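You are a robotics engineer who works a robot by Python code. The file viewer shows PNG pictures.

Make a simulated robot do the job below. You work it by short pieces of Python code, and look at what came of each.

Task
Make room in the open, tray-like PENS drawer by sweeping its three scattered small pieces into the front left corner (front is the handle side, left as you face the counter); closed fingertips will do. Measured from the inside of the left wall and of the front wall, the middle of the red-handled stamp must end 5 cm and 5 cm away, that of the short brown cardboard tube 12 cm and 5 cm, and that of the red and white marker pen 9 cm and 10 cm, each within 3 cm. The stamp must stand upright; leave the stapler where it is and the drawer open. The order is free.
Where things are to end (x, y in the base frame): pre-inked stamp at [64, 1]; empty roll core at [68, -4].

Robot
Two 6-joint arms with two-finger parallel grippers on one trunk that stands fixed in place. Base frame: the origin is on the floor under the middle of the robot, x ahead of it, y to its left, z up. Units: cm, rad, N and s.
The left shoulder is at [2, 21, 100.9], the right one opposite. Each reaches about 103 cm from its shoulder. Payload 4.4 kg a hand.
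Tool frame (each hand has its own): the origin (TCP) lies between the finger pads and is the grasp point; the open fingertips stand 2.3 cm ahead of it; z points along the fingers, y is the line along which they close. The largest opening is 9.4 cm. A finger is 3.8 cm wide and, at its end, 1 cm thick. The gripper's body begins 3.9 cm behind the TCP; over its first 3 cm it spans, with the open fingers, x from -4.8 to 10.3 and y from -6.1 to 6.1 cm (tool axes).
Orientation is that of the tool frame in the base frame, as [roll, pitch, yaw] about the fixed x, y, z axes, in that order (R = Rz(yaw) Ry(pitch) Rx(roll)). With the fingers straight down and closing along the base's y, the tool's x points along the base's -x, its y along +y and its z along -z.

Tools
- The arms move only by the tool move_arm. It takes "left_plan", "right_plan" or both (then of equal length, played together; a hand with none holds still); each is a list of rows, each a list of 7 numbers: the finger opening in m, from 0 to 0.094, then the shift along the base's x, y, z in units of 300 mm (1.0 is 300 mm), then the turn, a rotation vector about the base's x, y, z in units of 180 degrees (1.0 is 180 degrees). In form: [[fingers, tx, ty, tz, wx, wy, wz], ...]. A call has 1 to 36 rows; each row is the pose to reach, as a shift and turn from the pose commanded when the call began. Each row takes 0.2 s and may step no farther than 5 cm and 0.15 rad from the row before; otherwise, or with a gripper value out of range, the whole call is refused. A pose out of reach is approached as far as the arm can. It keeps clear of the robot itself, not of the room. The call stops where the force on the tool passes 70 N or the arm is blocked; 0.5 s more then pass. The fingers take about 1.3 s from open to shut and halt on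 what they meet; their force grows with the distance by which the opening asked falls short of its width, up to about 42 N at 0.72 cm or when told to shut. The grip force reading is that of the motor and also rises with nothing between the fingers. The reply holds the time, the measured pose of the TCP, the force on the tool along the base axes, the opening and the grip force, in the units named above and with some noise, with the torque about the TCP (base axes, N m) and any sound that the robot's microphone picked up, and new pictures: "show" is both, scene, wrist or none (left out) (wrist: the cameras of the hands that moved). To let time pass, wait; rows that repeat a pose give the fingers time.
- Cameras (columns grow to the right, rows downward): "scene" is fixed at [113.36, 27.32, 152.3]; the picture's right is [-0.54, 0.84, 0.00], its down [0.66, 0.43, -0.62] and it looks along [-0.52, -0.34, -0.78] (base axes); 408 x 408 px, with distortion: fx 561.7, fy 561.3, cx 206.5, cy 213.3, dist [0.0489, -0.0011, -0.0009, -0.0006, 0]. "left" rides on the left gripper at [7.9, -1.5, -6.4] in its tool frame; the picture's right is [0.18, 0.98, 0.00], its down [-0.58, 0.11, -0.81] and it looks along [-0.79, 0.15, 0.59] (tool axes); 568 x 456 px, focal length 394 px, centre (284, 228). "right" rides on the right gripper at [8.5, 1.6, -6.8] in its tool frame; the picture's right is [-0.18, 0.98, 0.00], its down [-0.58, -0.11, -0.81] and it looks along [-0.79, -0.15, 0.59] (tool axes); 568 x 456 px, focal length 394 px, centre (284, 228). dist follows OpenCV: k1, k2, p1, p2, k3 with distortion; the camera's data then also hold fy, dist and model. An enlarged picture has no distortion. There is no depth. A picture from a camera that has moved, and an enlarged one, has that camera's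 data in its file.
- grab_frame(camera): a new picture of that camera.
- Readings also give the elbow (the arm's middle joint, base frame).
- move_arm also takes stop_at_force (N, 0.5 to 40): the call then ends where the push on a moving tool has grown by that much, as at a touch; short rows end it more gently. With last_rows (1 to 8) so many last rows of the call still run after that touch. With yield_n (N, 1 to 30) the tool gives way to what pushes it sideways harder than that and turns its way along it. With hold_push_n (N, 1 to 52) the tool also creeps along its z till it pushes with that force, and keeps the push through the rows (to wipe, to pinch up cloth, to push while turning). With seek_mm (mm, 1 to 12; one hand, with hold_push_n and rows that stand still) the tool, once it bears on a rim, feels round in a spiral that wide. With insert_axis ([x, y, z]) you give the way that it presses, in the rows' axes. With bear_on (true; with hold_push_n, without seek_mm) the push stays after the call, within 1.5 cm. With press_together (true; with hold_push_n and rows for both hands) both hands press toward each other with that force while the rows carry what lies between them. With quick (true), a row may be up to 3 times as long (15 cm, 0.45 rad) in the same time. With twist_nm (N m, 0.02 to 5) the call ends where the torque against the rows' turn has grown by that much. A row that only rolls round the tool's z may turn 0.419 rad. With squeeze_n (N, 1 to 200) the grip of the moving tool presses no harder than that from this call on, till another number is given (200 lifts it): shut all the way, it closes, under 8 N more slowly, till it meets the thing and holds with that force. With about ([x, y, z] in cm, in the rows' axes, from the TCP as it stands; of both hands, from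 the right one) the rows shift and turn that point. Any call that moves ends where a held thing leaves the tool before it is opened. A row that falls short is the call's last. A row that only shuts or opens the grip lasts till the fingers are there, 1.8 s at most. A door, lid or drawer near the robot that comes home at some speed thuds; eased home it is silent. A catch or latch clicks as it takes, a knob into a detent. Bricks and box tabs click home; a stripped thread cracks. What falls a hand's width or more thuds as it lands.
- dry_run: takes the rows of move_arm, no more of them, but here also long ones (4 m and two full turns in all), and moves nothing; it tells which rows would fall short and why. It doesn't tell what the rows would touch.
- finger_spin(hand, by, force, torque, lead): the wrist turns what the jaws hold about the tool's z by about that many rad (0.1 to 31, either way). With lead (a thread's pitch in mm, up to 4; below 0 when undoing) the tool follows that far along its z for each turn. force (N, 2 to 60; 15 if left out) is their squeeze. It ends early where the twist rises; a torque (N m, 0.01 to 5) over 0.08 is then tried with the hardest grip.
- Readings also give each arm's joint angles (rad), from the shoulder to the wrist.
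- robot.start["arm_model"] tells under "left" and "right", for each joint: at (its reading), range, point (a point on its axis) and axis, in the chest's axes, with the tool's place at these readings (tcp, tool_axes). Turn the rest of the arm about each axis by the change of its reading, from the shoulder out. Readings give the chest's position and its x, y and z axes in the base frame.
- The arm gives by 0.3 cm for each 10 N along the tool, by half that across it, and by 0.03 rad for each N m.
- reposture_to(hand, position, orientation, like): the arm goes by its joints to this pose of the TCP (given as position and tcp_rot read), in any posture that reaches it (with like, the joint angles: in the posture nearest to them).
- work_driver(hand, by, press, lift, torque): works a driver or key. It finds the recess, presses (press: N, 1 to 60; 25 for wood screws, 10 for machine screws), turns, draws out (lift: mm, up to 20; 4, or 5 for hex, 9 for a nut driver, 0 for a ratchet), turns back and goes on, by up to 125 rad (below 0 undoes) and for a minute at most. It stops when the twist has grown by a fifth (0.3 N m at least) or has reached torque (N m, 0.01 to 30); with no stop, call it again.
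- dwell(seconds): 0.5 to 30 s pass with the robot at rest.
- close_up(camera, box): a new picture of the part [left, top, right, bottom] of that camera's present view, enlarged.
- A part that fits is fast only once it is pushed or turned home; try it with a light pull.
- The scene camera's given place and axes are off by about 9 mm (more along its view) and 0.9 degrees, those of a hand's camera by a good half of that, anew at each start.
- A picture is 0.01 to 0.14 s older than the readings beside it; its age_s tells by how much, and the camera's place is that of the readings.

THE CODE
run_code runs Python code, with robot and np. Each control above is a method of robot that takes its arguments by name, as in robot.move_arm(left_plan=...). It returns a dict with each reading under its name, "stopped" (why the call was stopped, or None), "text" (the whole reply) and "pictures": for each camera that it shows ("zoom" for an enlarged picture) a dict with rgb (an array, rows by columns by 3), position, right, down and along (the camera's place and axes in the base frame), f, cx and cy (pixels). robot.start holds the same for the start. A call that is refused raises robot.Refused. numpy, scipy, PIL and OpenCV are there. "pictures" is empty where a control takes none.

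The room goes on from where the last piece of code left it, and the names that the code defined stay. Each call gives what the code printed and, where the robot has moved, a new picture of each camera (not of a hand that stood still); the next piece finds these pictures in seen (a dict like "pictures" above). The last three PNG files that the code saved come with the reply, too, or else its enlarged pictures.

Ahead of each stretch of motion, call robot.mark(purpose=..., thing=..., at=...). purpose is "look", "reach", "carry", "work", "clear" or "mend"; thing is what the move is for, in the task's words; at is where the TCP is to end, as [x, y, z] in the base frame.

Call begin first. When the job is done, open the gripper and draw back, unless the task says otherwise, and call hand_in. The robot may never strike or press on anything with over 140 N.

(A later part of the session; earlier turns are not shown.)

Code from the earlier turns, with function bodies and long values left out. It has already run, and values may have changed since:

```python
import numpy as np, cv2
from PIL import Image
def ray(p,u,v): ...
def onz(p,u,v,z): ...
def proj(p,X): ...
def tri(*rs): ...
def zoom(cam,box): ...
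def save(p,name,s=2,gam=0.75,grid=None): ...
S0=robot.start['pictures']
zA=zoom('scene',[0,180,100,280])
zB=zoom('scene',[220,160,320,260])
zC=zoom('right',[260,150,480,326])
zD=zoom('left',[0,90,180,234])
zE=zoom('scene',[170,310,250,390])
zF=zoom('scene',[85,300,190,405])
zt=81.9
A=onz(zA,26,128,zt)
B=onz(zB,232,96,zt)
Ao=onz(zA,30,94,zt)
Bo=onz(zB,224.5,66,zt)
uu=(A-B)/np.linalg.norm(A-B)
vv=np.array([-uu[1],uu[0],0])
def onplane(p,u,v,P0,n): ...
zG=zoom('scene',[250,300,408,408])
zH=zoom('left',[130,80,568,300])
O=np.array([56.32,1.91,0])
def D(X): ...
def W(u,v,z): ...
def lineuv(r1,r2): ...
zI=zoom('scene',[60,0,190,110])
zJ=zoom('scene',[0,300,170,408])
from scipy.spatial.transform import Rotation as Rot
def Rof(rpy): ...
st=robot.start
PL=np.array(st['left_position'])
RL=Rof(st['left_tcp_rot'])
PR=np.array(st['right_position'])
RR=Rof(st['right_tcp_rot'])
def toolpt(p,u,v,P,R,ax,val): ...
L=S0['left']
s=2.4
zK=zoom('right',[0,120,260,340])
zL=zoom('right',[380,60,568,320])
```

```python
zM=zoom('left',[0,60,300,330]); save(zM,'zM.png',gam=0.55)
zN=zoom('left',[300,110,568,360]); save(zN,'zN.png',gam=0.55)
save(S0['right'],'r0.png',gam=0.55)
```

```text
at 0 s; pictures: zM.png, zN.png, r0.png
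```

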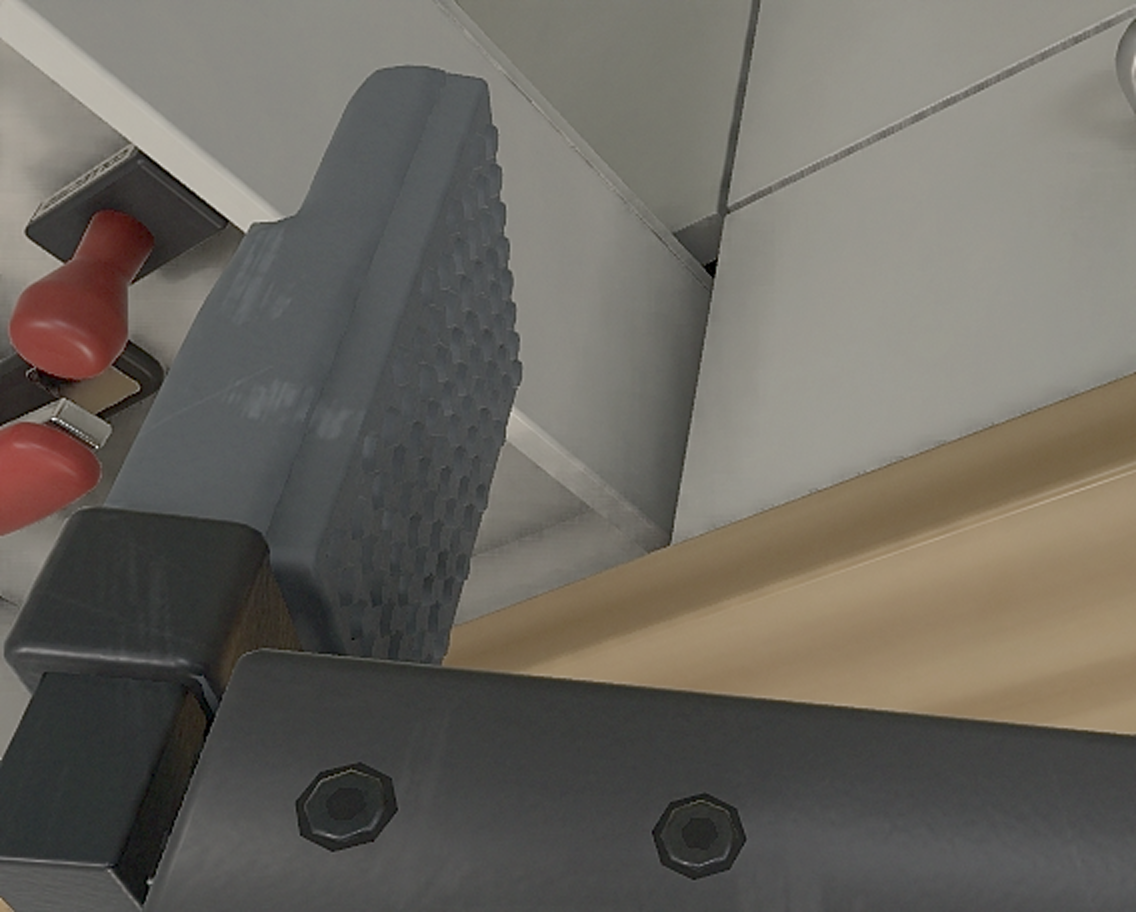

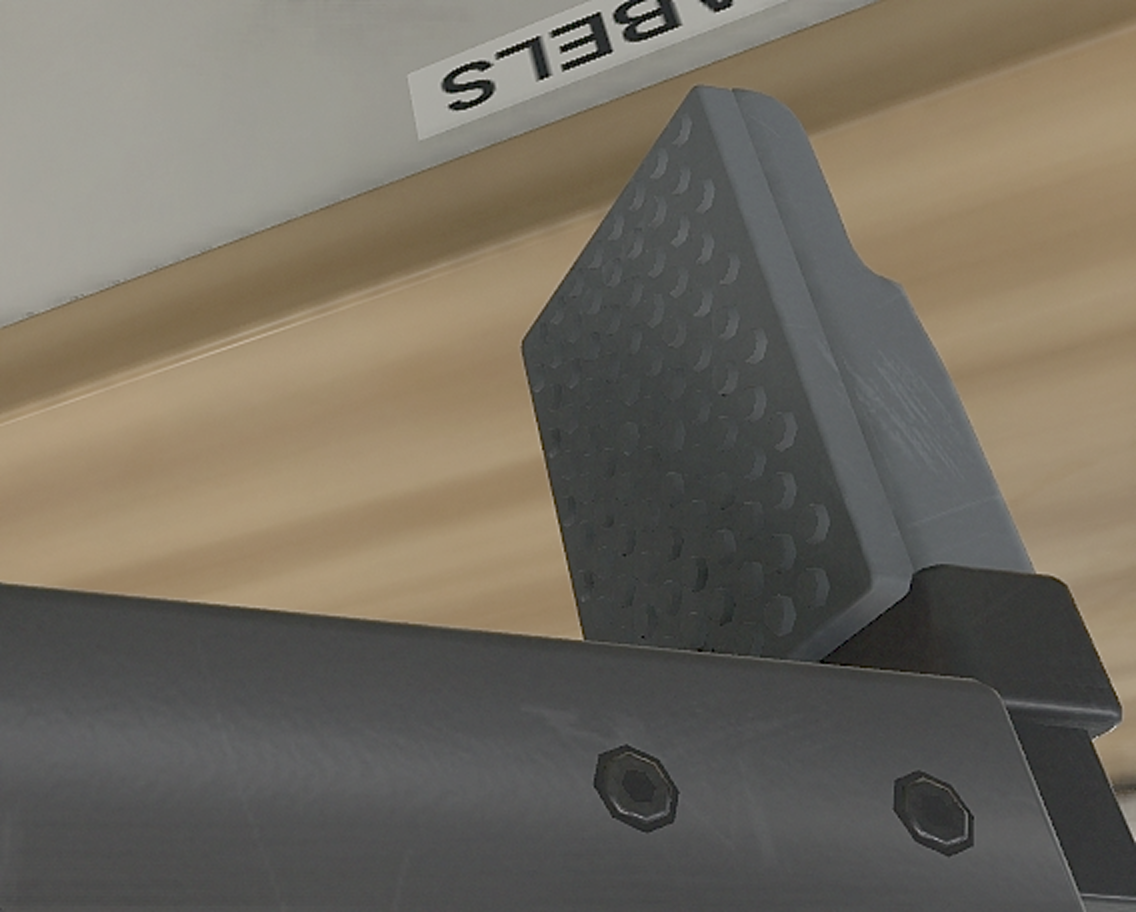

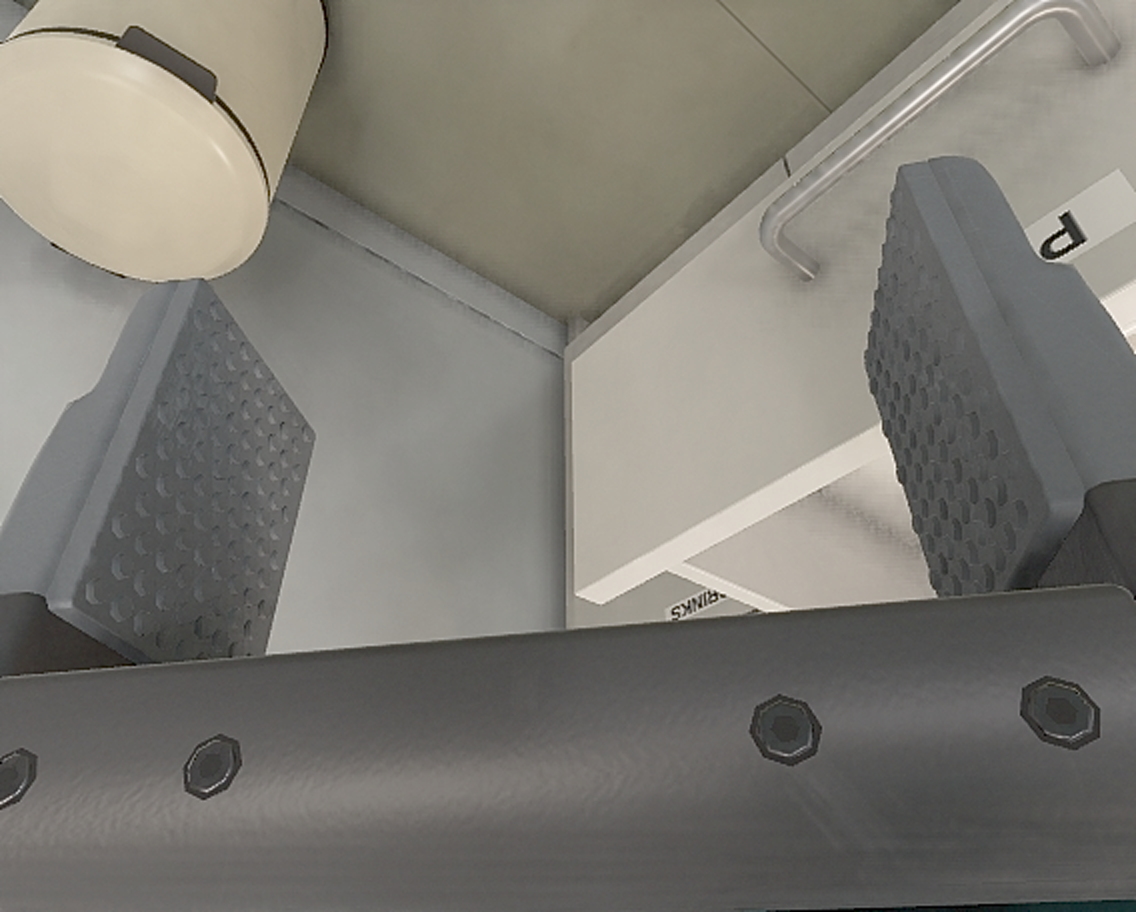

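```python
from scipy.optimize import least_squares
def corr(p,c,R=None):
    q={k:v for k,v in p.items()}
    R=np.eye(3) if R is None else R
    dR=Rot.from_rotvec(R@c[3:6]).as_matrix()
    q['position']=np.array(p['position'])+R@c[:3]
    for k in('right','down','along'): q[k]=dR@np.array(p[k])
    return q
Rr=S0['right']
def handobs(g):
    a,zt_,zb,yy,xs,zs,y1,y2,xr,yr,zr=g
    oL=[(zM,487,77,(a,-yy,zt_)),(zM,519,377,(-a,-yy,zt_)),(zM,316,572,(a,-yy,zb)),(zN,697,82,(a,yy,zt_)),(zN,521,344,(-a,yy,zt_)),(zN,873,589,(a,yy,zb)),
        (zM,346,805,(xs,-y2,zs)),(zM,699,835,(xs,-y1,zs)),(zN,637,787,(xs,y1,zs)),(zN,934,812,(xs,y2,zs)),(zM,243,647,(xr,-yr,zr)),(zN,995,680,(xr,yr,zr))]
    oR=[(zK,422,74,(a,-yy,zt_)),(zK,656,403,(-a,-yy,zt_)),(zK,147,766,(a,-yy,zb)),(zL,720,77,(a,yy,zt_)),(zL,663,425,(-a,yy,zt_)),(zL,987,683,(a,yy,zb)),
        (Rr,8,778,(xs,-y2,zs)),(Rr,212,766,(xs,-y1,zs)),(Rr,785,729,(xs,y1,zs)),(Rr,1060,712,(xs,y2,zs)),(Rr,1127,583,(xr,yr,zr))]
    return oL,oR
g0=np.array([1.8,2.3,-2.3,4.75,2.5,-4.7,2,3.3,2.4,4.2,-3.9]); gs=np.array([.15,.08,.15,.06,1,1,1,1,1,1,.15])
def res(x):
    oL,oR=handobs(x[12:]);r=[]
    for obs,c,P,R in((oL,x[:6],PL,RL),(oR,x[6:12],PR,RR)):
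        for p,u,v,X in obs:
            r+=list((proj(corr(p,c,R),P+R@np.array(X))-np.array([u,v])/2)*394/p['f']/1.2)
        r+=list(c[:3]/.45)+list(c[3:]/.007)
    r+=list((x[12:]-g0)/gs)
    return np.array(r)
sol=least_squares(res,np.r_[np.zeros(12),g0]);print(np.round(sol.x,3));print(np.round(sol.fun,1))
print(np.round(np.sqrt(np.diag(np.linalg.inv(sol.jac.T@sol.jac))),3))
```

```text
[ 1.263e+00 -5.640e-01 -1.046e+00  4.000e-03 -8.000e-03 -4.000e-03
 -3.480e-01  1.300e-01  5.690e-01 -7.000e-03  1.000e-03  2.000e-03
  1.808e+00  2.369e+00 -2.679e+00  4.661e+00  2.560e+00 -4.569e+00
  2.112e+00  3.847e+00  2.535e+00  4.589e+00 -3.713e+00]
[ 0.   0.9  0.2  0.2 -0.7 -1.2 -0.6  0.4 -0.1 -0.4  0.5 -0.2 -0.   0.3
 -0.   0.  -0.  -0.1  0.1 -0.2  0.2  0.2  0.2  0.1  2.8 -1.3 -2.3  0.6
 -1.1 -0.5  0.   0.4  0.1 -0.5 -0.1 -0.6 -0.  -0.2 -0.3  0.2  0.3  0.7
  0.3  0.3 -0.3 -0.1 -0.2  0.   0.1 -0.3 -0.  -0.1 -0.8  0.3  1.3 -1.
  0.1  0.2  0.1  0.9 -2.5 -1.5  0.1  0.1  0.1  0.5  0.1  0.4  1.2]
[0.104 0.048 0.107 0.002 0.004 0.003 0.092 0.04  0.096 0.002 0.004 0.003
 0.026 0.068 0.071 0.049 0.064 0.082 0.031 0.054 0.078 0.067 0.08 ]
at 0 s; pictures: none, as the robot has not moved
```

```python
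np.set_printoptions(suppress=True,precision=2,linewidth=160)
par0=dict(ox=56.3,oy=1.9,yaw=np.radians(-49.3),wid=40,zt=81.9,zs=79,zf=68,th=1.8,ov=2.0,wt=1.1,cv=32.7,cz=85,cz2=82.3,su=12.55,sv=22.9,sa=3.05,sb=1.53,sz=69.6,sth=0,zb=66.5)
names=list(par0)
def Wm(m,u,v,z):
    c,s=np.cos(m['yaw']),np.sin(m['yaw']);return np.array([m['ox']+c*u-s*v,m['oy']+s*u+c*v,z])
def lined(q,X1,X2,uv):
    a=proj(q,X1);b=proj(q,X2);t=(b-a)/np.linalg.norm(b-a);w=np.array(uv)-a;return t[0]*w[1]-t[1]*w[0]
extra=[]
def res2(x):
    r=list(res(x[:23]));cL=x[:6];cR=x[6:12];g=x[12:23];cS=x[23:29];m=dict(zip(names,x[29:]))
    r+=list(cS[:3]/.8)+list(cS[3:]/.011)
    w=lambda *a:Wm(m,*a)
    def sc(p):return corr(p,cS)
    def lc(p):return corr(p,cL,RL)
    def rc(p):return corr(p,cR,RR)
    def pt(q,u,v,X,sig,s=2): r.extend((proj(q,X)-np.array([u,v])/s)/q['f']/sig)
    def ln(q,u,v,X1,X2,sig,s=2): r.append(lined(q,X1,X2,np.array([u,v])/s)/q['f']/sig)
    ss=.0007;hs=.003;Wd=m['wid']
    pt(sc(zA),59,188,w(Wd+m['ov'],-m['th'],m['zt']),ss);pt(sc(zA),51,256,w(Wd+m['ov'],0,m['zt']),ss)
    pt(sc(zB),450,131,w(-m['ov'],-m['th'],m['zt']),ss);pt(sc(zB),465,192,w(-m['ov'],0,m['zt']),ss)
    pt(sc(zA),325,633,w(Wd,0,m['zf']),ss);pt(sc(zB),318,603,w(0,0,m['zf']),ss)
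    pt(sc(zA),197,337,w(Wd,0,m['zs']),ss);pt(sc(zB),357,295,w(0,0,m['zs']),ss)
    pt(sc(zA),143,341,w(Wd+m['wt'],0,m['zs']),ss);pt(sc(zB),408,290,w(-m['wt'],0,m['zs']),ss)
    ln(sc(zG),291,490,w(0,0,m['zs']),w(0,30,m['zs']),ss);ln(sc(zG),329,486,w(-m['wt'],0,m['zs']),w(-m['wt'],30,m['zs']),ss)
    ln(sc(zG),204,498,w(0,0,m['zf']),w(0,30,m['zf']),ss*2);ln(sc(zJ),149,680,w(Wd,0,m['zf']),w(Wd,30,m['zf']),ss*2)
    ln(sc(zJ),40,600,w(Wd,0,m['zs']),w(Wd,30,m['zs']),ss*2)
    pt(rc(zC),141,762,w(Wd+m['ov'],-m['th'],m['zt']),hs);pt(rc(zC),210,788,w(Wd+m['ov'],0,m['zt']),hs)
    pt(rc(zC),134,163,w(Wd+m['ov'],-m['th'],m['zb']),hs);ln(rc(zC),322,0,w(Wd,-m['th'],m['zb']),w(20,-m['th'],m['zb']),hs)
    ln(rc(zC),930,317,w(Wd,-m['th'],m['zt']),w(20,-m['th'],m['zt']),hs);ln(rc(zC),770,491,w(Wd,0,m['zt']),w(20,0,m['zt']),hs)
    ln(rc(zC),1030,650,w(Wd,0,m['zf']),w(Wd,20,m['zf']),hs*2);ln(rc(zC),700,800,w(Wd,0,m['zs']),w(Wd,20,m['zs']),hs)
    def stp(a,b):
        c,s=np.cos(m['sth']),np.sin(m['sth']);a*=m['sa'];b*=m['sb'];return w(m['su']+c*a-s*b,m['sv']+s*a+c*b,m['sz'])
    for (u,v),ab in(((574,338),(-1,-1)),((603,516),(-1,1)),((193,382),(1,-1)),((213,563),(1,1))): pt(sc(zE),u,v,stp(*ab),ss)
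    for (u,v),ab in(((262,113),(-1,-1)),((421,230),(-1,1)),((50,246),(1,-1))): pt(lc(zD),u,v,stp(*ab),hs)
    for u,v in((121,0),(458,246)): ln(lc(zD),u,v,w(0,10,m['zs']),w(0,30,m['zs']),hs)
    ln(lc(zM),560,481,w(0,10,m['zs']),w(0,30,m['zs']),hs*1.5)
    for p,u,v in((zG,300,491),(zG,810,427),(zJ,90,692)): ln(sc(p),u,v,w(0,m['cv'],m['cz']),w(30,m['cv'],m['cz']),ss)
    for u,v in((450,505),(1120,268)): ln(lc(zH),u,v,w(0,m['cv'],m['cz']),w(-20,m['cv'],m['cz']),hs*2)
    for u,v in((180,536),(1130,184)): ln(lc(zH),u,v,w(0,m['cv'],m['cz2']),w(-20,m['cv'],m['cz2']),hs)
    a,zt_,zb,yy,xs,zs,y1,y2,xr,yr,zr=g
    T=lambda *X:PR+RR@np.array(X)
    for u,v,X in((526,524,(-xr,yr,zr)),(421,450,(-xs,y1,zs)),(489,476,(-xs,y2,zs)),(196,354,(-xs,-y2,zs)),(246,590,(-a,-yy,zt_)),(579,741,(-a,yy,zt_)),(347,505,(a,-yy,zt_))):
        pt(sc(zI),u,v,T(*X),.0015,2.4)
    for f in extra: f(r,pt,ln,w,m,cS,cL,cR,g)
    return np.array(r)
sol2=least_squares(res2,np.r_[sol.x,np.zeros(6),[par0[k] for k in names]])
sd=np.sqrt(np.diag(np.linalg.inv(sol2.jac.T@sol2.jac)))
print(sol2.fun[69:]);x=sol2.x
cL=x[:6];cR=x[6:12];cS=x[23:29];m=dict(zip(names,x[29:]))
print(cL*[1,1,1,57,57,57],cR*[1,1,1,57,57,57],cS*[1,1,1,57,57,57],x[12:23])
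for k,s_ in zip(names,sd[29:]):print(k,round(m[k],3),round(s_,3))
print(Wm(m,5,5,0),Wm(m,12,5,0))
```

```text
[ 0.   -0.03 -0.16 -0.3  -0.48 -0.57 -0.05  0.01  0.01  0.14 -0.39 -0.21  0.38  0.51 -0.06  0.58  0.72 -0.18 -0.19 -0.74 -0.36 -0.03 -0.19 -0.23 -0.53 -0.11
 -0.64  0.27  0.68 -0.74  1.19 -0.13 -0.21  0.   -0.26 -0.26 -0.19 -0.23 -0.71 -0.13  0.36  0.2   0.13  0.05 -0.12 -0.02  0.08  0.32  0.13 -0.05  0.1  -0.58
 -0.2   0.48 -0.52  0.15  1.56 -0.73 -0.67  0.39 -0.21 -0.18  0.62 -0.48 -0.16  0.11 -0.3  -0.11  0.15 -0.02 -0.08  0.25  0.65  0.52  0.13  0.02 -0.17 -0.88
  0.14  0.06]
[ 1.38 -0.56 -1.16  0.31 -0.36 -0.04] [-0.25  0.14  0.47 -0.43  0.1   0.03] [ 0.   -0.02 -0.13 -0.19 -0.3  -0.36] [ 1.83  2.4  -2.72  4.72  2.61 -4.64  2.13  3.88  2.56  4.65 -3.76]
ox 56.614 0.102
oy 2.022 0.109
yaw -0.872 0.003
wid 39.988 0.145
zt 81.579 0.105
zs 78.687 0.117
zf 67.781 0.169
th 1.751 0.069
ov 2.073 0.049
wt 1.072 0.046
cv 32.613 0.11
cz 84.54 0.216
cz2 82.01 0.227
su 12.457 0.061
sv 22.992 0.086
sa 2.972 0.031
sb 1.465 0.03
sz 69.518 0.206
sth -0.006 0.009
zb 66.172 0.222
[63.66  1.41  0.  ] [68.16 -3.95  0.  ]
at 0 s; pictures: none, as the robot has not moved
```

```python
O=np.array([m['ox'],m['oy'],0]);uu=np.array([np.cos(m['yaw']),np.sin(m['yaw']),0]);vv=np.array([-uu[1],uu[0],0]);zf=m['zf']
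RD=np.array([uu,vv,[0,0,1]]).T
sc=lambda p:corr(p,cS)
for nm,p,u,v,z in [('st BR bot',zE,215,605,zf+.2),('st BL bot',zE,603,558,zf+.2),
  ('pen cap',zF,73,282,zf+.95),('pen end',zF,726,206,zf+.9),('pen f',zF,500,191,zf+.9),('pen b',zF,508,273,zf+.9),('cap f',zF,190,224,zf+.95),('cap b',zF,198,311,zf+.95),('tube bot c',zF,457,440,zf),('tube bot back',zF,461,500,zf),('tube bot L',zF,523,432,zf),
  ('tube top',zF,436,342,zf+4.5),('tube top L',zF,504,338,zf+4.5),('tube top R',zF,367,346,zf+4.5),
  ('stapler nose',zF,612,590,73),('stapler f',zF,520,517,73),('stapler f',zF,200,565,72),('stapler base',zF,655,632,68.6),('stapler base',zF,620,600,68.6),('stapler tail',zJ,327,630,70.5),('box flap',zJ,77,542,95),('box flap',zJ,77,542,105)]:
    print(nm,D(onz(sc(p),u/2,v/2,z)))
lD=corr(zD,cL,RL)
for nm,a,b in [('knob top',(zE,396,290),(108,465)),('knob wide',(zE,396,325),(129,412)),('stapler nose',(zF,603,590),(150,680))]:
    X,e=tri(ray(sc(a[0]),a[1]/2,a[2]/2),ray(lD,b[0]/2,b[1]/2));print(nm,D(X),e)
for u,v in((240,450),(308,520),(30,473),(200,595),(52,510),(262,540),(178,586)): print('stapler base',D(onz(lD,u/2,v/2,68.8)))
for u,v in((116,557),(208,608),(95,597),(187,652)): print('metal',D(onplane(lD,u/2,v/2,W(19.9,0,0),uu)))
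```

```text
st BR bot [15.46 24.47 67.98]
st BL bot [ 9.45 24.5  67.98]
pen cap [30.26 17.19 68.73]
pen end [16.67 17.22 68.68]
pen f [21.35 16.25 68.68]
pen b [21.31 18.15 68.68]
cap f [27.83 16.18 68.73]
cap b [27.71 18.18 68.73]
tube bot c [22.64 21.27 67.78]
tube bot back [22.64 22.57 67.78]
tube bot L [21.29 21.28 67.78]
tube top [22.64 21.23 72.28]
tube top L [21.3  21.32 72.28]
tube top R [23.99 21.13 72.28]
stapler nose [19.6  27.02 73.  ]
stapler f [21.21 25.36 73.  ]
stapler f [27.39 25.08 72.  ]
stapler base [18.97 26.17 68.6 ]
stapler base [19.6  25.43 68.6 ]
stapler tail [33.82 26.   70.5 ]
box flap [34.32 33.39 95.  ]
box flap [ 31.31  38.   105.  ]
knob top [12.43 23.   74.96] [0.028918472771554238, 0.02891847277156099]
knob wide [12.46 22.95 73.79] [0.02361997815343569, 0.023619978153427264]
stapler nose [19.64 27.32 73.25] [0.23616236199245558, 0.23616236199246615]
stapler base [17.88 26.48 68.8 ]
stapler base [18.49 28.34 68.8 ]
stapler base [22.06 24.87 68.8 ]
stapler base [22.46 28.66 68.8 ]
stapler base [22.69 25.69 68.8 ]
stapler base [19.82 28.26 68.8 ]
stapler base [22.6  28.27 68.8 ]
metal [19.9  26.16 70.95]
metal [19.9  27.97 70.82]
metal [19.9  26.17 71.97]
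metal [19.9  27.99 71.94]
at 0 s; pictures: none, as the robot has not moved
```

```python
from scipy.spatial.transform import Slerp
rad=np.radians; Z=np.array([0,0,1.])
def hd(psi): return np.array([-np.sin(rad(psi)),-np.cos(rad(psi)),0])
REF={'edge':np.array([1.87,0,2.3]),'flat':np.array([0,1.0,2.3])}
def pose(c,psi,al,be,mode='edge'):
    """c: middle of the leading tip edge (drawer frame); al: lean back; be: lean to the right of the heading"""
    h=hd(psi);rt=np.cross(h,Z)
    R0=np.array([h,rt,-Z]).T if mode=='edge' else np.array([-rt,h,-Z]).T
    R=Rot.from_rotvec(h*rad(be)).as_matrix()@Rot.from_rotvec(rt*rad(al)).as_matrix()@R0
    p=np.array(c,float)-R@REF[mode]
    return O+RD@p,RD@R
def boxpts(x,y,z,st=.4):
    ax=[np.linspace(a,b,max(2,int(abs(b-a)/st)+1)) for a,b in(x,y,z)]
    G=np.array(np.meshgrid(*ax,indexing='ij'));M=np.ones(G.shape[1:],bool);M[1:-1,1:-1,1:-1]=False
    return G[:,M].T
def cylpts(r,z0,z1): return np.array([[r*np.cos(a),r*np.sin(a),z] for a in np.linspace(0,6.283,40) for z in np.arange(z0,z1+.01,.5)])
def handmodel(side):
    cam=boxpts((8,11.5),(-3.6,-.6),(-9.6,-6.1)) if side=='left' else boxpts((7.2,11),(.2,3.3),(-9,-5.2))
    return dict(tip=boxpts((-1.9,1.9),(-1,1),(.3,2.33)),fing=np.r_[boxpts((-1.9,1.9),(-1.35,1.35),(-2.5,.3)),boxpts((-2.05,2.05),(-1.45,1.45),(-3.8,-2.5))],
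      body=boxpts((-2.6,2.6),(-4.75,4.75),(-9,-3.82)),box=boxpts((-4.8,-2.5),(-1.7,1.7),(-8.2,-4.5)),wrist=np.r_[cylpts(3.6,-12.5,-9),cylpts(4.2,-17,-13)],cam=cam)
HM={s:handmodel(s) for s in('left','right')}
def sdbox(P,lo,hi):
    c=(np.array(lo)+hi)/2;e=(np.array(hi)-lo)/2;q=np.abs(P-c)-e
    return np.linalg.norm(np.maximum(q,0),axis=1)+np.minimum(q.max(1),0)
def sdcyl(P,c,r,z0,z1,rr=0):
    q=np.c_[np.linalg.norm(P[:,:2]-c[:2],axis=1)-r+rr,np.abs(P[:,2]-(z0+z1)/2)-(z1-z0)/2+rr]
    return np.linalg.norm(np.maximum(q,0),axis=1)+np.minimum(q.max(1),0)-rr
def sdseg(P,a,b,r):
    a=np.array(a);b=np.array(b);t=np.clip((P-a)@(b-a)/((b-a)@(b-a)),0,1);return np.linalg.norm(P-a-t[:,None]*(b-a),axis=1)-r
obj=dict(stamp=np.array([12.46,22.98]),tube=np.array([22.64,21.25]),pen=((17.4,17.2),(29.4,17.2)))
def env(o):
    return dict(floor=lambda P:P[:,2]-zf,left=lambda P:sdbox(P,(-1.1,0,66),(0,45,m['zs'])),right=lambda P:sdbox(P,(40,0,66),(41.1,45,m['zs'])),front=lambda P:sdbox(P,(-2.1,-1.8,66),(42.1,0,m['zt'])),
      counter=lambda P:sdbox(P,(-80,m['cv'],m['cz2']),(60,90,m['cz'])),stapler=lambda P:sdbox(P,(18.6,25.1,zf),(34.2,29.2,73.9)),
      knob=lambda P:sdcyl(P,o['stamp'],1.5,zf+4.5,zf+7.25,.8),tube=lambda P:sdcyl(P,o['tube'],1.35,zf,zf+4.5),pen=lambda P:sdseg(P,(*o['pen'][0],zf+.95),(*o['pen'][1],zf+.95),1.0))
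SH={'left':np.array([2,20.96,100.9]),'right':np.array([2,-20.96,100.9])}
def check(side,poses,objs=None,thr=1.6,every=1):
    for i,(p,R) in enumerate(poses):
        if i%every and i!=len(poses)-1: continue
        o=dict(obj); o.update(objs[i] if objs else {}); E=env(o);out=[]
        for k,pts in HM[side].items():
            P=(pts@R.T+p-O)@RD
            for e,f in E.items():
                d=f(P).min()
                if d<thr: out.append(f'{k}/{e} {d:.2f}')
        print(i,D(p),'reach %.1f'%np.linalg.norm(p-17.7*R[:,2]-SH[side]),'; '.join(out))
cmd={'left':(np.array([58.65,30.70,95.82]),np.diag([-1.,1,-1])),'right':(np.array([56.25,-26.96,92.70]),np.diag([-1.,1,-1]))}
def rows(side,poses,g=0.0):
    p0,R0=cmd[side];g=np.broadcast_to(g,len(poses))
    return [[float(gi),*map(float,(p-p0)/30),*map(float,Rot.from_matrix(R@R0.T).as_rotvec()/np.pi)] for (p,R),gi in zip(poses,g)]
log=[]
def go(plans,**kw):
    r=robot.move_arm(**{s+'_plan':rows(s,*pl) for s,pl in plans.items()},**kw)
    for s,pl in plans.items():
        cmd[s]=pl[0][-1] if not r['stopped'] else (np.array(r[s+'_position']),Rof(r[s+'_tcp_rot']))
        print(s,'at',D(np.array(r[s+'_position'])),'err',np.array(r[s+'_position'])-pl[0][-1][0],np.degrees(Rot.from_matrix(Rof(r[s+'_tcp_rot'])@pl[0][-1][1].T).as_rotvec()),'F',r[s+'_wrist_force'],'w',r[s+'_gripper_width'],'q',r[s+'_joint angles'])
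    print('stopped:',r['stopped'],'clock',r['clock'],[l for l in r['text'].splitlines() if 'sound' in l.lower() or 'hear' in l.lower()]);log.append(r);return r
def ease(n):
    t=np.arange(1,n+1)/n;return t*t*(3-2*t)
def bez(cp,t):
    cp=[np.array(c,float) for c in cp]
    while len(cp)>1: cp=[a+(b-a)*t for a,b in zip(cp,cp[1:])]
    return cp[0]
def flow(a,b,via,n,rt=(0,1)):
    sl=Slerp([0,1],Rot.from_matrix([a[1],b[1]]))
    return [(bez([a[0],*via,b[0]],t),sl(np.clip((t-rt[0])/(rt[1]-rt[0]),0,1)).as_matrix()) for t in ease(n)]
w1=pose((12.4,25.2,79.0),0,-6,15)
print(np.linalg.det(w1[1]),RD.T@w1[1])
pl1=flow(cmd['left'],w1,[W(-5,22,96),W(11,25.5,92)],14)
check('left',pl1)
print(robot.dry_run(left_plan=rows('left',pl1))['text'])
w2=pose((12.46,25.1,zf+1.0),0,2,15)
check('left',[pose((12.46,25.3,z),0,-6,15) for z in(77,75,73,71)]+[w2])
print(robot.dry_run(left_plan=rows('left',pl1+[w2]))['text'])
for nm,p,u,v,z in[('paper',zG,284,662,84.8),('tape',zJ,720,672,89.5)]:print(nm,D(onz(sc(p),u/2,v/2,z)))
```

```text
0.9999999999999994 [[ 0.03 -0.97  0.26]
 [-0.99 -0.    0.1 ]
 [-0.1  -0.26 -0.96]]
0 [-19.96  20.09  95.83] reach 59.2 
1 [-18.05  20.35  95.81] reach 60.3 
2 [-15.12  20.77  95.7 ] reach 62.0 
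3 [-11.42  21.34  95.42] reach 64.2 
4 [-7.26 22.04 94.85] reach 66.8 
5 [-2.96 22.84 93.94] reach 69.5 
6 [ 1.14 23.67 92.65] reach 72.1 
7 [ 4.73 24.47 91.  ] reach 74.5 
8 [ 7.59 25.2  89.05] reach 76.3 
9 [ 9.63 25.81 86.94] reach 77.6 
10 [10.88 26.27 84.88] reach 78.4 
11 [11.49 26.58 83.1 ] reach 78.7 
12 [11.71 26.76 81.86] reach 78.8 
13 [11.76 26.82 81.4 ] reach 78.9 
every row is in reach
0 [11.82 26.92 79.4 ] reach 79.1 box/counter 1.39
1 [11.82 26.92 77.4 ] reach 79.2 tip/knob 0.94; box/counter 1.39
2 [11.82 26.92 75.4 ] reach 79.4 tip/knob 0.67; fing/knob 0.80; box/counter 1.53
3 [11.82 26.92 73.4 ] reach 79.6 tip/knob 0.58; fing/knob 0.46
4 [11.88 27.05 70.94] reach 81.8 tip/floor 0.59; fing/knob 0.61; body/knob 0.45; wrist/counter 0.89
every row is in reach
paper [ 2.55 36.75 84.8 ]
tape [20.81 36.06 89.5 ]
at 0 s; pictures: scene
```

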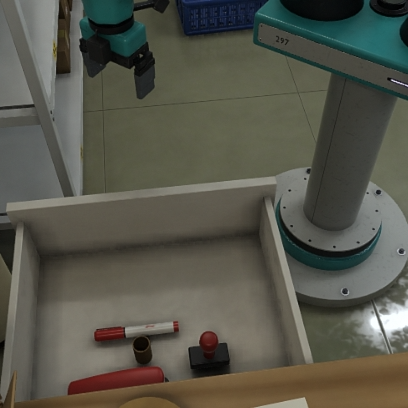

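```python
robot.mark(purpose='reach',thing='red-handled stamp',at=[float(a) for a in w2[0]])
r=go({'left':(pl1,np.clip(np.linspace(.085,-.03,14),0,.094))})
```

```text
left at [11.73 26.89 81.39] err [ 0.04  0.07 -0.01] [-0.02  0.07 -0.24] F [0.1, -0.2, -0.3] w 0.03 q [-0.173, 1.21, 0.0, 1.033, -0.38, 0.721, 1.101]
stopped: None clock 3.3 []
at 3 s; pictures: scene, left
```

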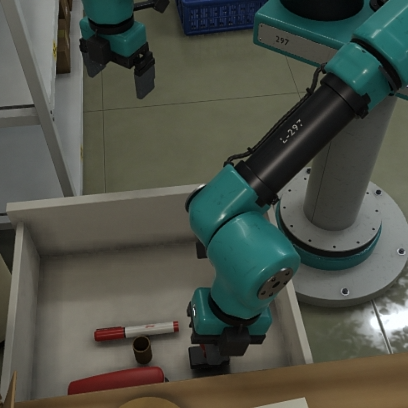

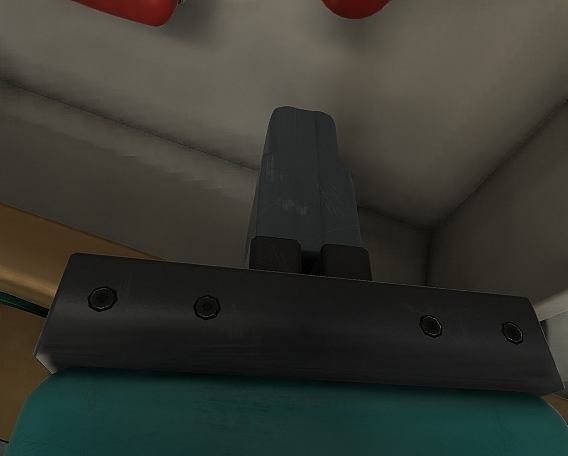

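```python
def cur(r,s): return np.array(r[s+'_position']),Rof(r[s+'_tcp_rot'])
def fk(side,q):
    M=robot.start['arm_model'][side];T=np.eye(4);pts=[];axs=[]
    for i in range(7):
        a=np.array(M['axis'][i]);p=np.array(M['point'][i])+[0,0,100.9]
        pts.append(T[:3,:3]@p+T[:3,3]);axs.append(T[:3,:3]@a)
        Ri=Rot.from_rotvec(a*(q[i]-M['at'][i])).as_matrix();Ti=np.eye(4);Ti[:3,:3]=Ri;Ti[:3,3]=p-Ri@p;T=T@Ti
    return pts,axs,T[:3,:3]@(np.array(M['tcp'])+[0,0,100.9])+T[:3,3],T[:3,:3]@np.array(M['tool_axes']).T
def overlay(p,q,sets,name,s=2,gam=.7):
    im=(255*(p['rgb']/255.)**gam).astype(np.uint8);im=cv2.resize(im,None,fx=s,fy=s,interpolation=cv2.INTER_CUBIC)
    for P,col in sets:
        for X in P:
            if (np.array(X)-q['position'])@q['along']<1: continue
            u,v=proj(q,X)*s
            if abs(u)<5000 and abs(v)<5000: cv2.circle(im,(int(round(u)),int(round(v))),1,col,-1)
    Image.fromarray(im).save(name)
def circ(c,n,r,k=48):
    n=np.array(n,float);a=np.cross(n,[.3,.5,.81]);a/=np.linalg.norm(a);b=np.cross(n,a);return [c+r*(a*np.cos(t)+b*np.sin(t)) for t in np.linspace(0,6.283,k)]
def line(a,b,k=30): return list(np.linspace(a,b,k))
P1,R1=cur(r,'left');pts,axs,tc,Rt=fk('left',r['left_joint angles']);print(tc,P1,D(pts[5]),RD.T@axs[5])
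zW=zoom('scene',[130,160,360,390])
wc=P1-17.7*R1[:,2]
overlay(zW,sc(zW),[(line(P1,wc,36),(255,255,0)),(line(wc-12*axs[5],wc+7*axs[5],20),(255,0,255)),(circ(P1-10*R1[:,2],R1[:,2],3.6),(255,0,0)),(circ(wc+4*axs[5],axs[5],4),(255,255,255)),
  ([P1+R1@np.array([-4.8,y,z]) for y in(-1.7,1.7) for z in np.linspace(-8.2,-4.5,8)],(0,255,0))],'zW.png',s=2.6)
l1=seen['left']
overlay(l1,corr(l1,cL,R1),[(circ(W(12.46,22.98,74.0),Z,1.49)+circ(W(12.46,22.98,75),Z,.8),(255,255,0)),(line(W(0,m['cv'],m['cz2']),W(30,m['cv'],m['cz2']))+line(W(0,m['cv'],m['cz']),W(30,m['cv'],m['cz'])),(0,255,0)),(line(W(0,20,zf),W(0,50,zf)),(0,255,255)),
  ([P1+R1@np.array([1.87,y,z]) for y in(-1,0,1) for z in np.linspace(0,2.3,6)],(255,0,255))],'l1.png',gam=.55)
```

```text
[84.66 10.28 81.47] [84.75 10.34 81.39] [ 7.15 24.96 98.47] [-0.46  0.89 -0.03]
at 3 s; pictures: zW.png, l1.png
```

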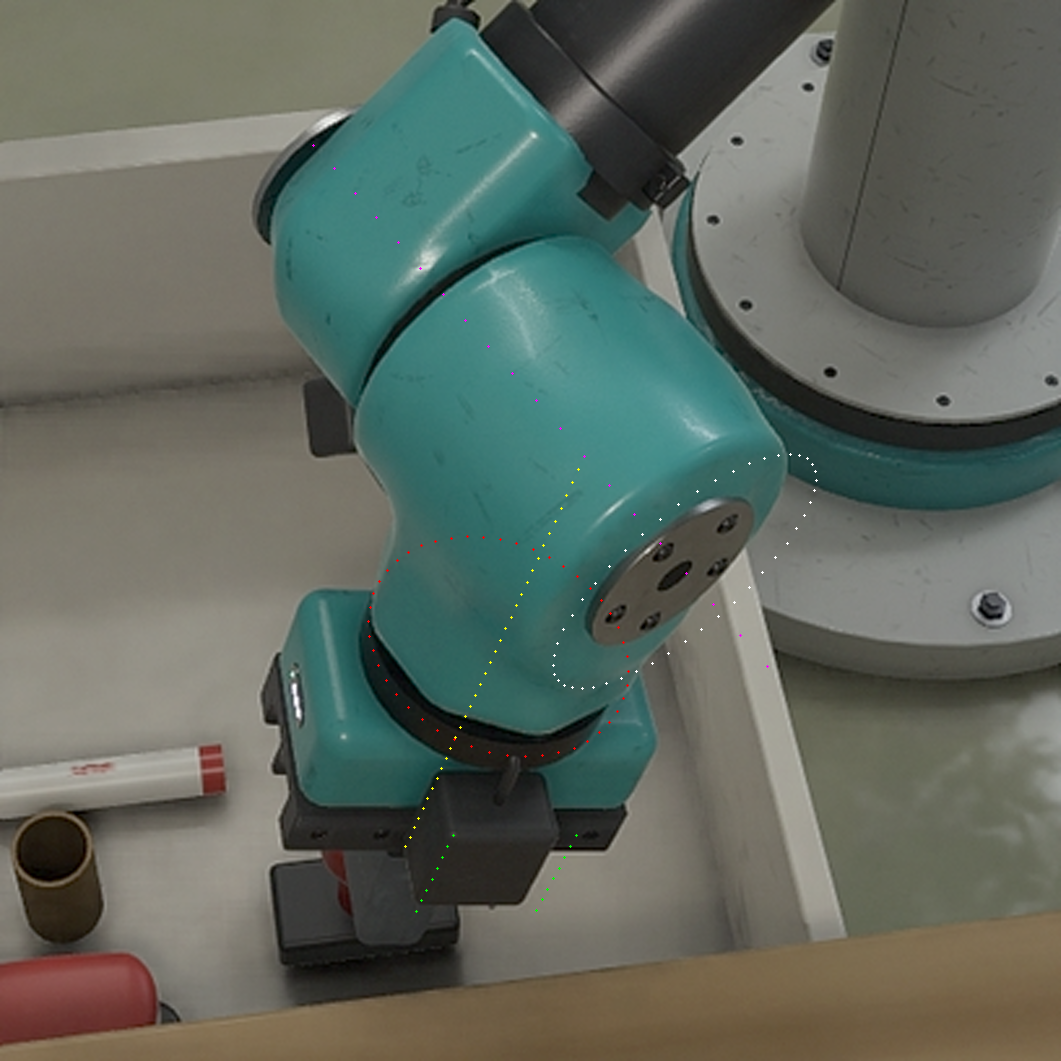

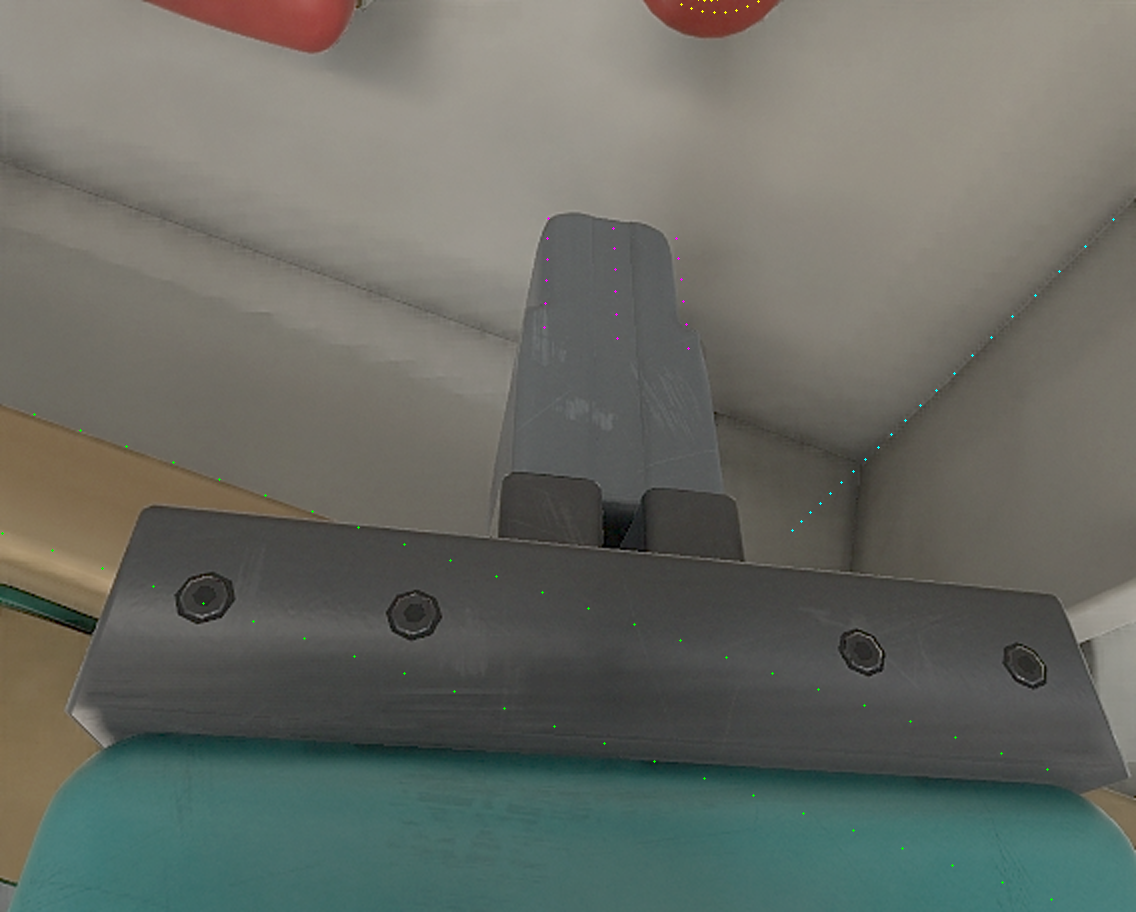

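```python
Q={'left':np.array(r['left_joint angles']),'right':np.array(st['right_joint angles'])}
def ik(side,p,R,q0):
    idx=[0,1,3,4,5,6]
    def f(x):
        q=np.zeros(7);q[idx]=x;_,_,t,Rt=fk(side,q);return np.r_[t-p,20*Rot.from_matrix(Rt@R.T).as_rotvec()]
    s=least_squares(f,np.array(q0)[idx]);q=np.zeros(7);q[idx]=s.x;return q,np.abs(s.fun).max()
def armcheck(side,poses,every=1,q0=None):
    q=Q[side] if q0 is None else q0;E=env(obj)
    for i,(p,R) in enumerate(poses):
        if i%every and i!=len(poses)-1: continue
        q,e=ik(side,p,R,q);pts,axs,_,_=fk(side,q);wc=pts[5];sg=1 if side=='left' else -1
        fa=pts[4]-wc;fa/=np.linalg.norm(fa)
        P=sum([circ(wc+sg*t*axs[5],axs[5],4.4,24) for t in np.arange(-11,3.5,1)],[])+sum([circ(wc+t*fa,fa,4.6,24) for t in np.arange(0,22,1.5)],[])+sum([circ(wc-sg*7.5*axs[5]+t*fa,fa,4.2,24) for t in np.arange(0,10,1.5)],[])
        P=(np.array(P)-O)@RD
        print(i,'q',q,'e %.2f'%e,'zmin %.1f'%P[:,2].min(),{k:round(float(E[k](P).min()),1) for k in('front','left','right','counter')})
    return q
n=10;pl2=[]
for t in ease(n):
    z=79+(zf+1.0-79)*t;k=np.clip((t-.55)/.45,0,1)
    pl2.append(pose((12.4+.06*t,25.2+.15*np.sin(np.pi*t)-.1*k,z),0,-6+8*k,15))
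check('left',pl2);armcheck('left',pl2,3)
r=go({'left':(pl2,0)},stop_at_force=5)
zX=zoom('scene',[160,290,280,408]);save(zX,'zX.png',gam=.55)
```

```text
0 [11.76 26.83 81.11] reach 78.9 
1 [11.76 26.87 80.34] reach 78.9 box/counter 1.45
2 [11.77 26.91 79.19] reach 79.0 box/counter 1.40
3 [11.78 26.95 77.8 ] reach 79.2 tip/knob 1.17; box/counter 1.36
4 [11.79 26.97 76.29] reach 79.3 tip/knob 0.80; fing/knob 1.38; box/counter 1.39
5 [11.81 27.01 74.73] reach 79.9 tip/knob 0.67; fing/knob 0.67; box/counter 1.32
6 [11.84 27.04 73.27] reach 80.6 tip/knob 0.67; fing/knob 0.64; box/counter 1.07
7 [11.86 27.05 72.06] reach 81.2 tip/knob 1.04; fing/knob 0.64; body/knob 1.20; wrist/counter 1.34
8 [11.88 27.05 71.24] reach 81.6 tip/floor 0.90; tip/knob 1.57; fing/knob 0.59; body/knob 0.62; wrist/counter 1.01
9 [11.88 27.05 70.94] reach 81.8 tip/floor 0.59; fing/knob 0.61; body/knob 0.45; wrist/counter 0.89
0 q [-0.17  1.22  0.    1.03 -0.38  0.72  1.11] e 0.00 zmin 93.7 {'front': 19.2, 'left': 15.9, 'right': 30.0, 'counter': 10.3}
3 q [-0.16  1.26  0.    1.01 -0.39  0.68  1.11] e 0.00 zmin 90.4 {'front': 17.2, 'left': 12.8, 'right': 28.2, 'counter': 7.4}
6 q [-0.13  1.36  0.    0.88 -0.28  0.75  0.99] e 0.00 zmin 85.6 {'front': 16.7, 'left': 8.5, 'right': 25.9, 'counter': 3.2}
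9 q [-0.11  1.43  0.    0.76 -0.19  0.84  0.9 ] e 0.00 zmin 83.1 {'front': 16.4, 'left': 6.5, 'right': 24.7, 'counter': 1.1}
left at [11.76 27.06 70.82] err [-0.07  0.1  -0.12] [ 0.21  0.05 -0.18] F [0.0, -0.3, -0.5] w 0.03 q [-0.11, 1.422, 0.0, 0.771, -0.192, 0.831, 0.897]
stopped: None clock 8.0 []
at 8 s; pictures: scene, left, zX.png
```

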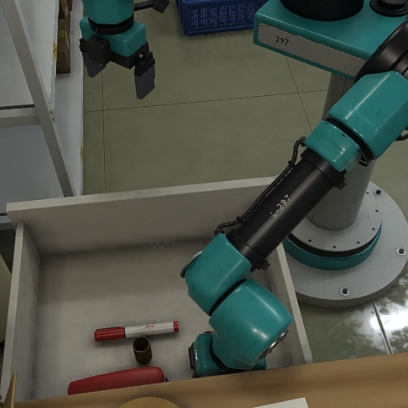

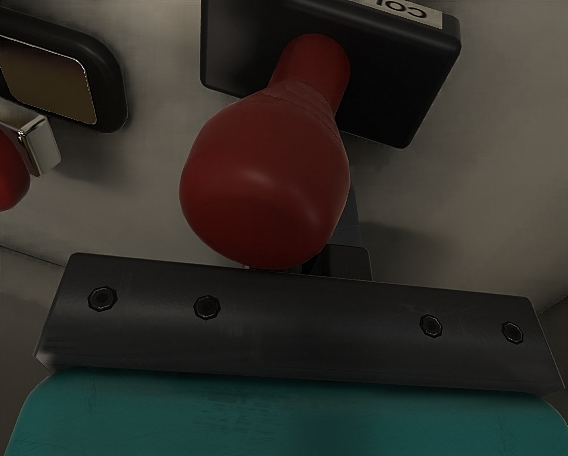

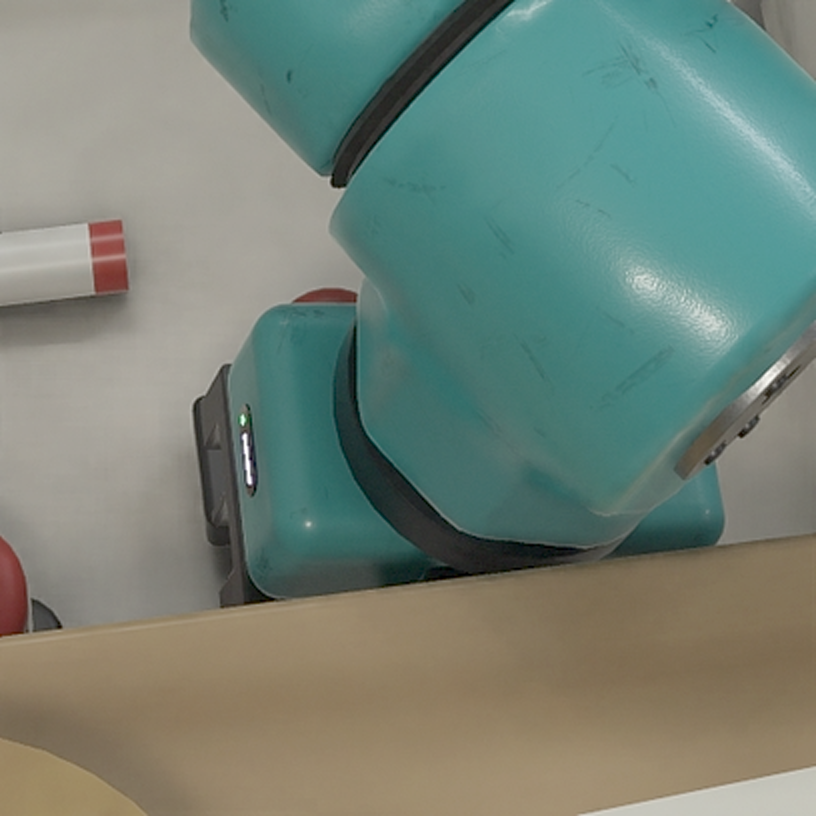

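```python
P2,R2=cur(r,'left');l2=seen['left'];q2=corr(l2,cL,R2);Q['left']=np.array(r['left_joint angles'])
def stamp_pts(c,psi=0,zt=69.5):
    h=hd(psi)[:2];t=np.array([-h[1],h[0]]);C=[np.array(c)+a*3.05*t+b*1.53*h for a,b in((1,1),(1,-1),(-1,-1),(-1,1),(1,1))]
    S=[]
    for z in(zt,zf): 
        for a,b in zip(C,C[1:]): S+=line(W(*a,z),W(*b,z),20)
    return S+circ(W(*c,73.9),Z,1.49)+circ(W(*c,75),Z,.9)
overlay(l2,q2,[(stamp_pts((12.46,22.98)),(255,255,0)),([P2+R2@np.array([1.87,y,z]) for y in(-1,0,1) for z in np.linspace(0,2.3,6)],(255,0,255))],'l2.png',gam=.5)
for a,b in (((603,516),(406,146)),((213,563),(203,82)),((574,338),(459,42))):
    X,e=tri(ray(sc(zE),a[0]/2,a[1]/2),ray(q2,*b));print(D(X),e)
```

```text
[ 9.48 24.55 69.68] [0.021510569205463393, 0.021510569205438406]
[15.42 24.55 69.72] [0.03519168141166252, 0.03519168141166757]
[ 9.51 21.61 69.65] [0.01951069765341125, 0.019510697653417022]
at 8 s; pictures: l2.png
```

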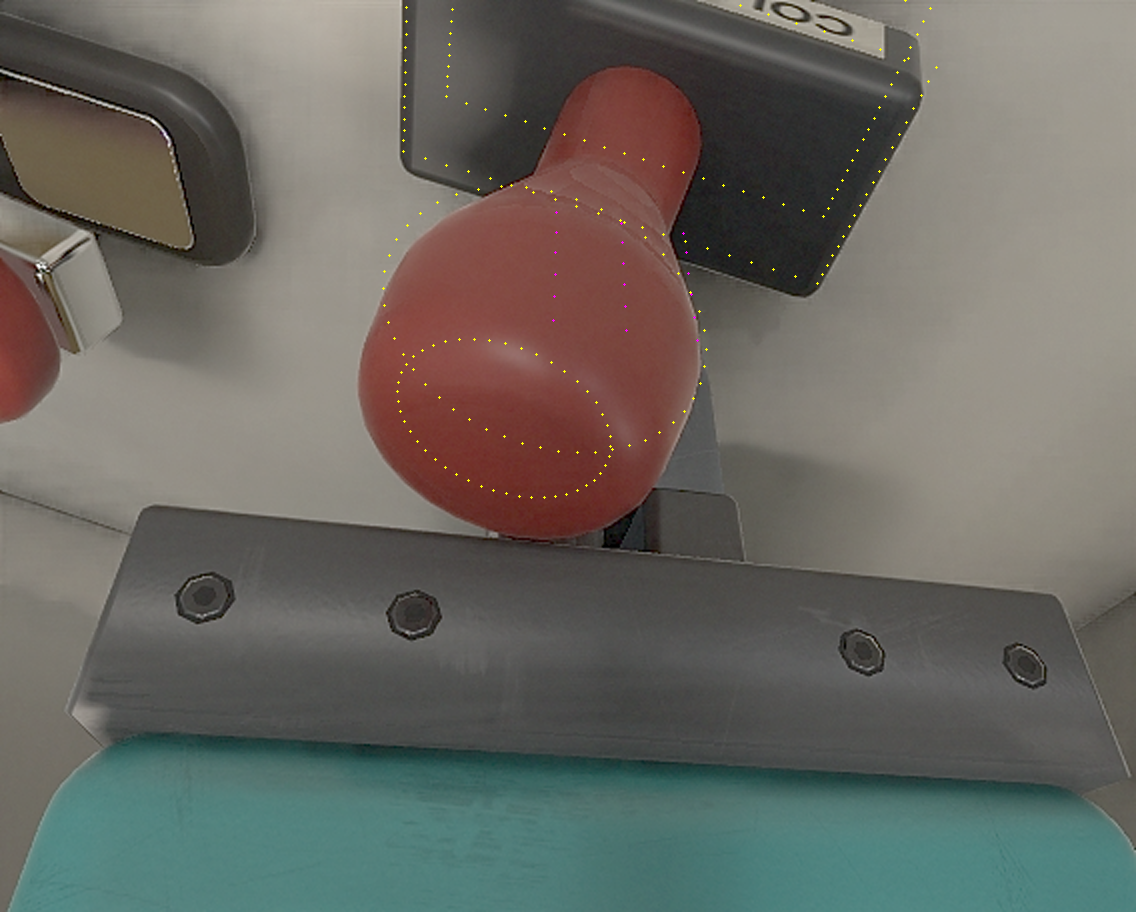

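```python
def cambox(q,hw=1.25,d0=0.1,d1=2.5):
    S=[];C=lambda a,b,c:q['position']+a*hw*q['right']+b*hw*q['down']-(d0 if c<0 else d1)*q['along']
    for a in(-1,1):
        for b in(-1,1): S+=line(C(a,b,-1),C(a,b,1),12)+line(C(a,-1,b),C(a,1,b),12)+line(C(-1,a,b),C(1,a,b),12)
    return S
overlay(zI,sc(zI),[(cambox(corr(S0['right'],cR,RR)),(255,255,0)),(cambox(S0['right']),(255,0,255))],'a.png',s=2.4,gam=.55)
overlay(zW,sc(zW),[(cambox(corr(l1,cL,R1)),(255,255,0)),(cambox(l1),(255,0,255))],'b.png',s=5,gam=.55)
Image.open('b.png').crop((450,600,950,1100)).resize((1000,1000)).save('b.png')
zY=zoom('scene',[125,0,185,60]);overlay(zY,sc(zY),[(cambox(corr(S0['right'],cR,RR)),(255,255,0)),(cambox(S0['right']),(255,0,255))],'a.png',s=2,gam=.5)
zZ=zoom('scene',[170,240,290,360]);overlay(zZ,sc(zZ),[(cambox(q2),(255,255,0)),(cambox(l2),(255,0,255))],'c.png',s=2,gam=.55)
```

```text
at 8 s; pictures: b.png, a.png, c.png
```

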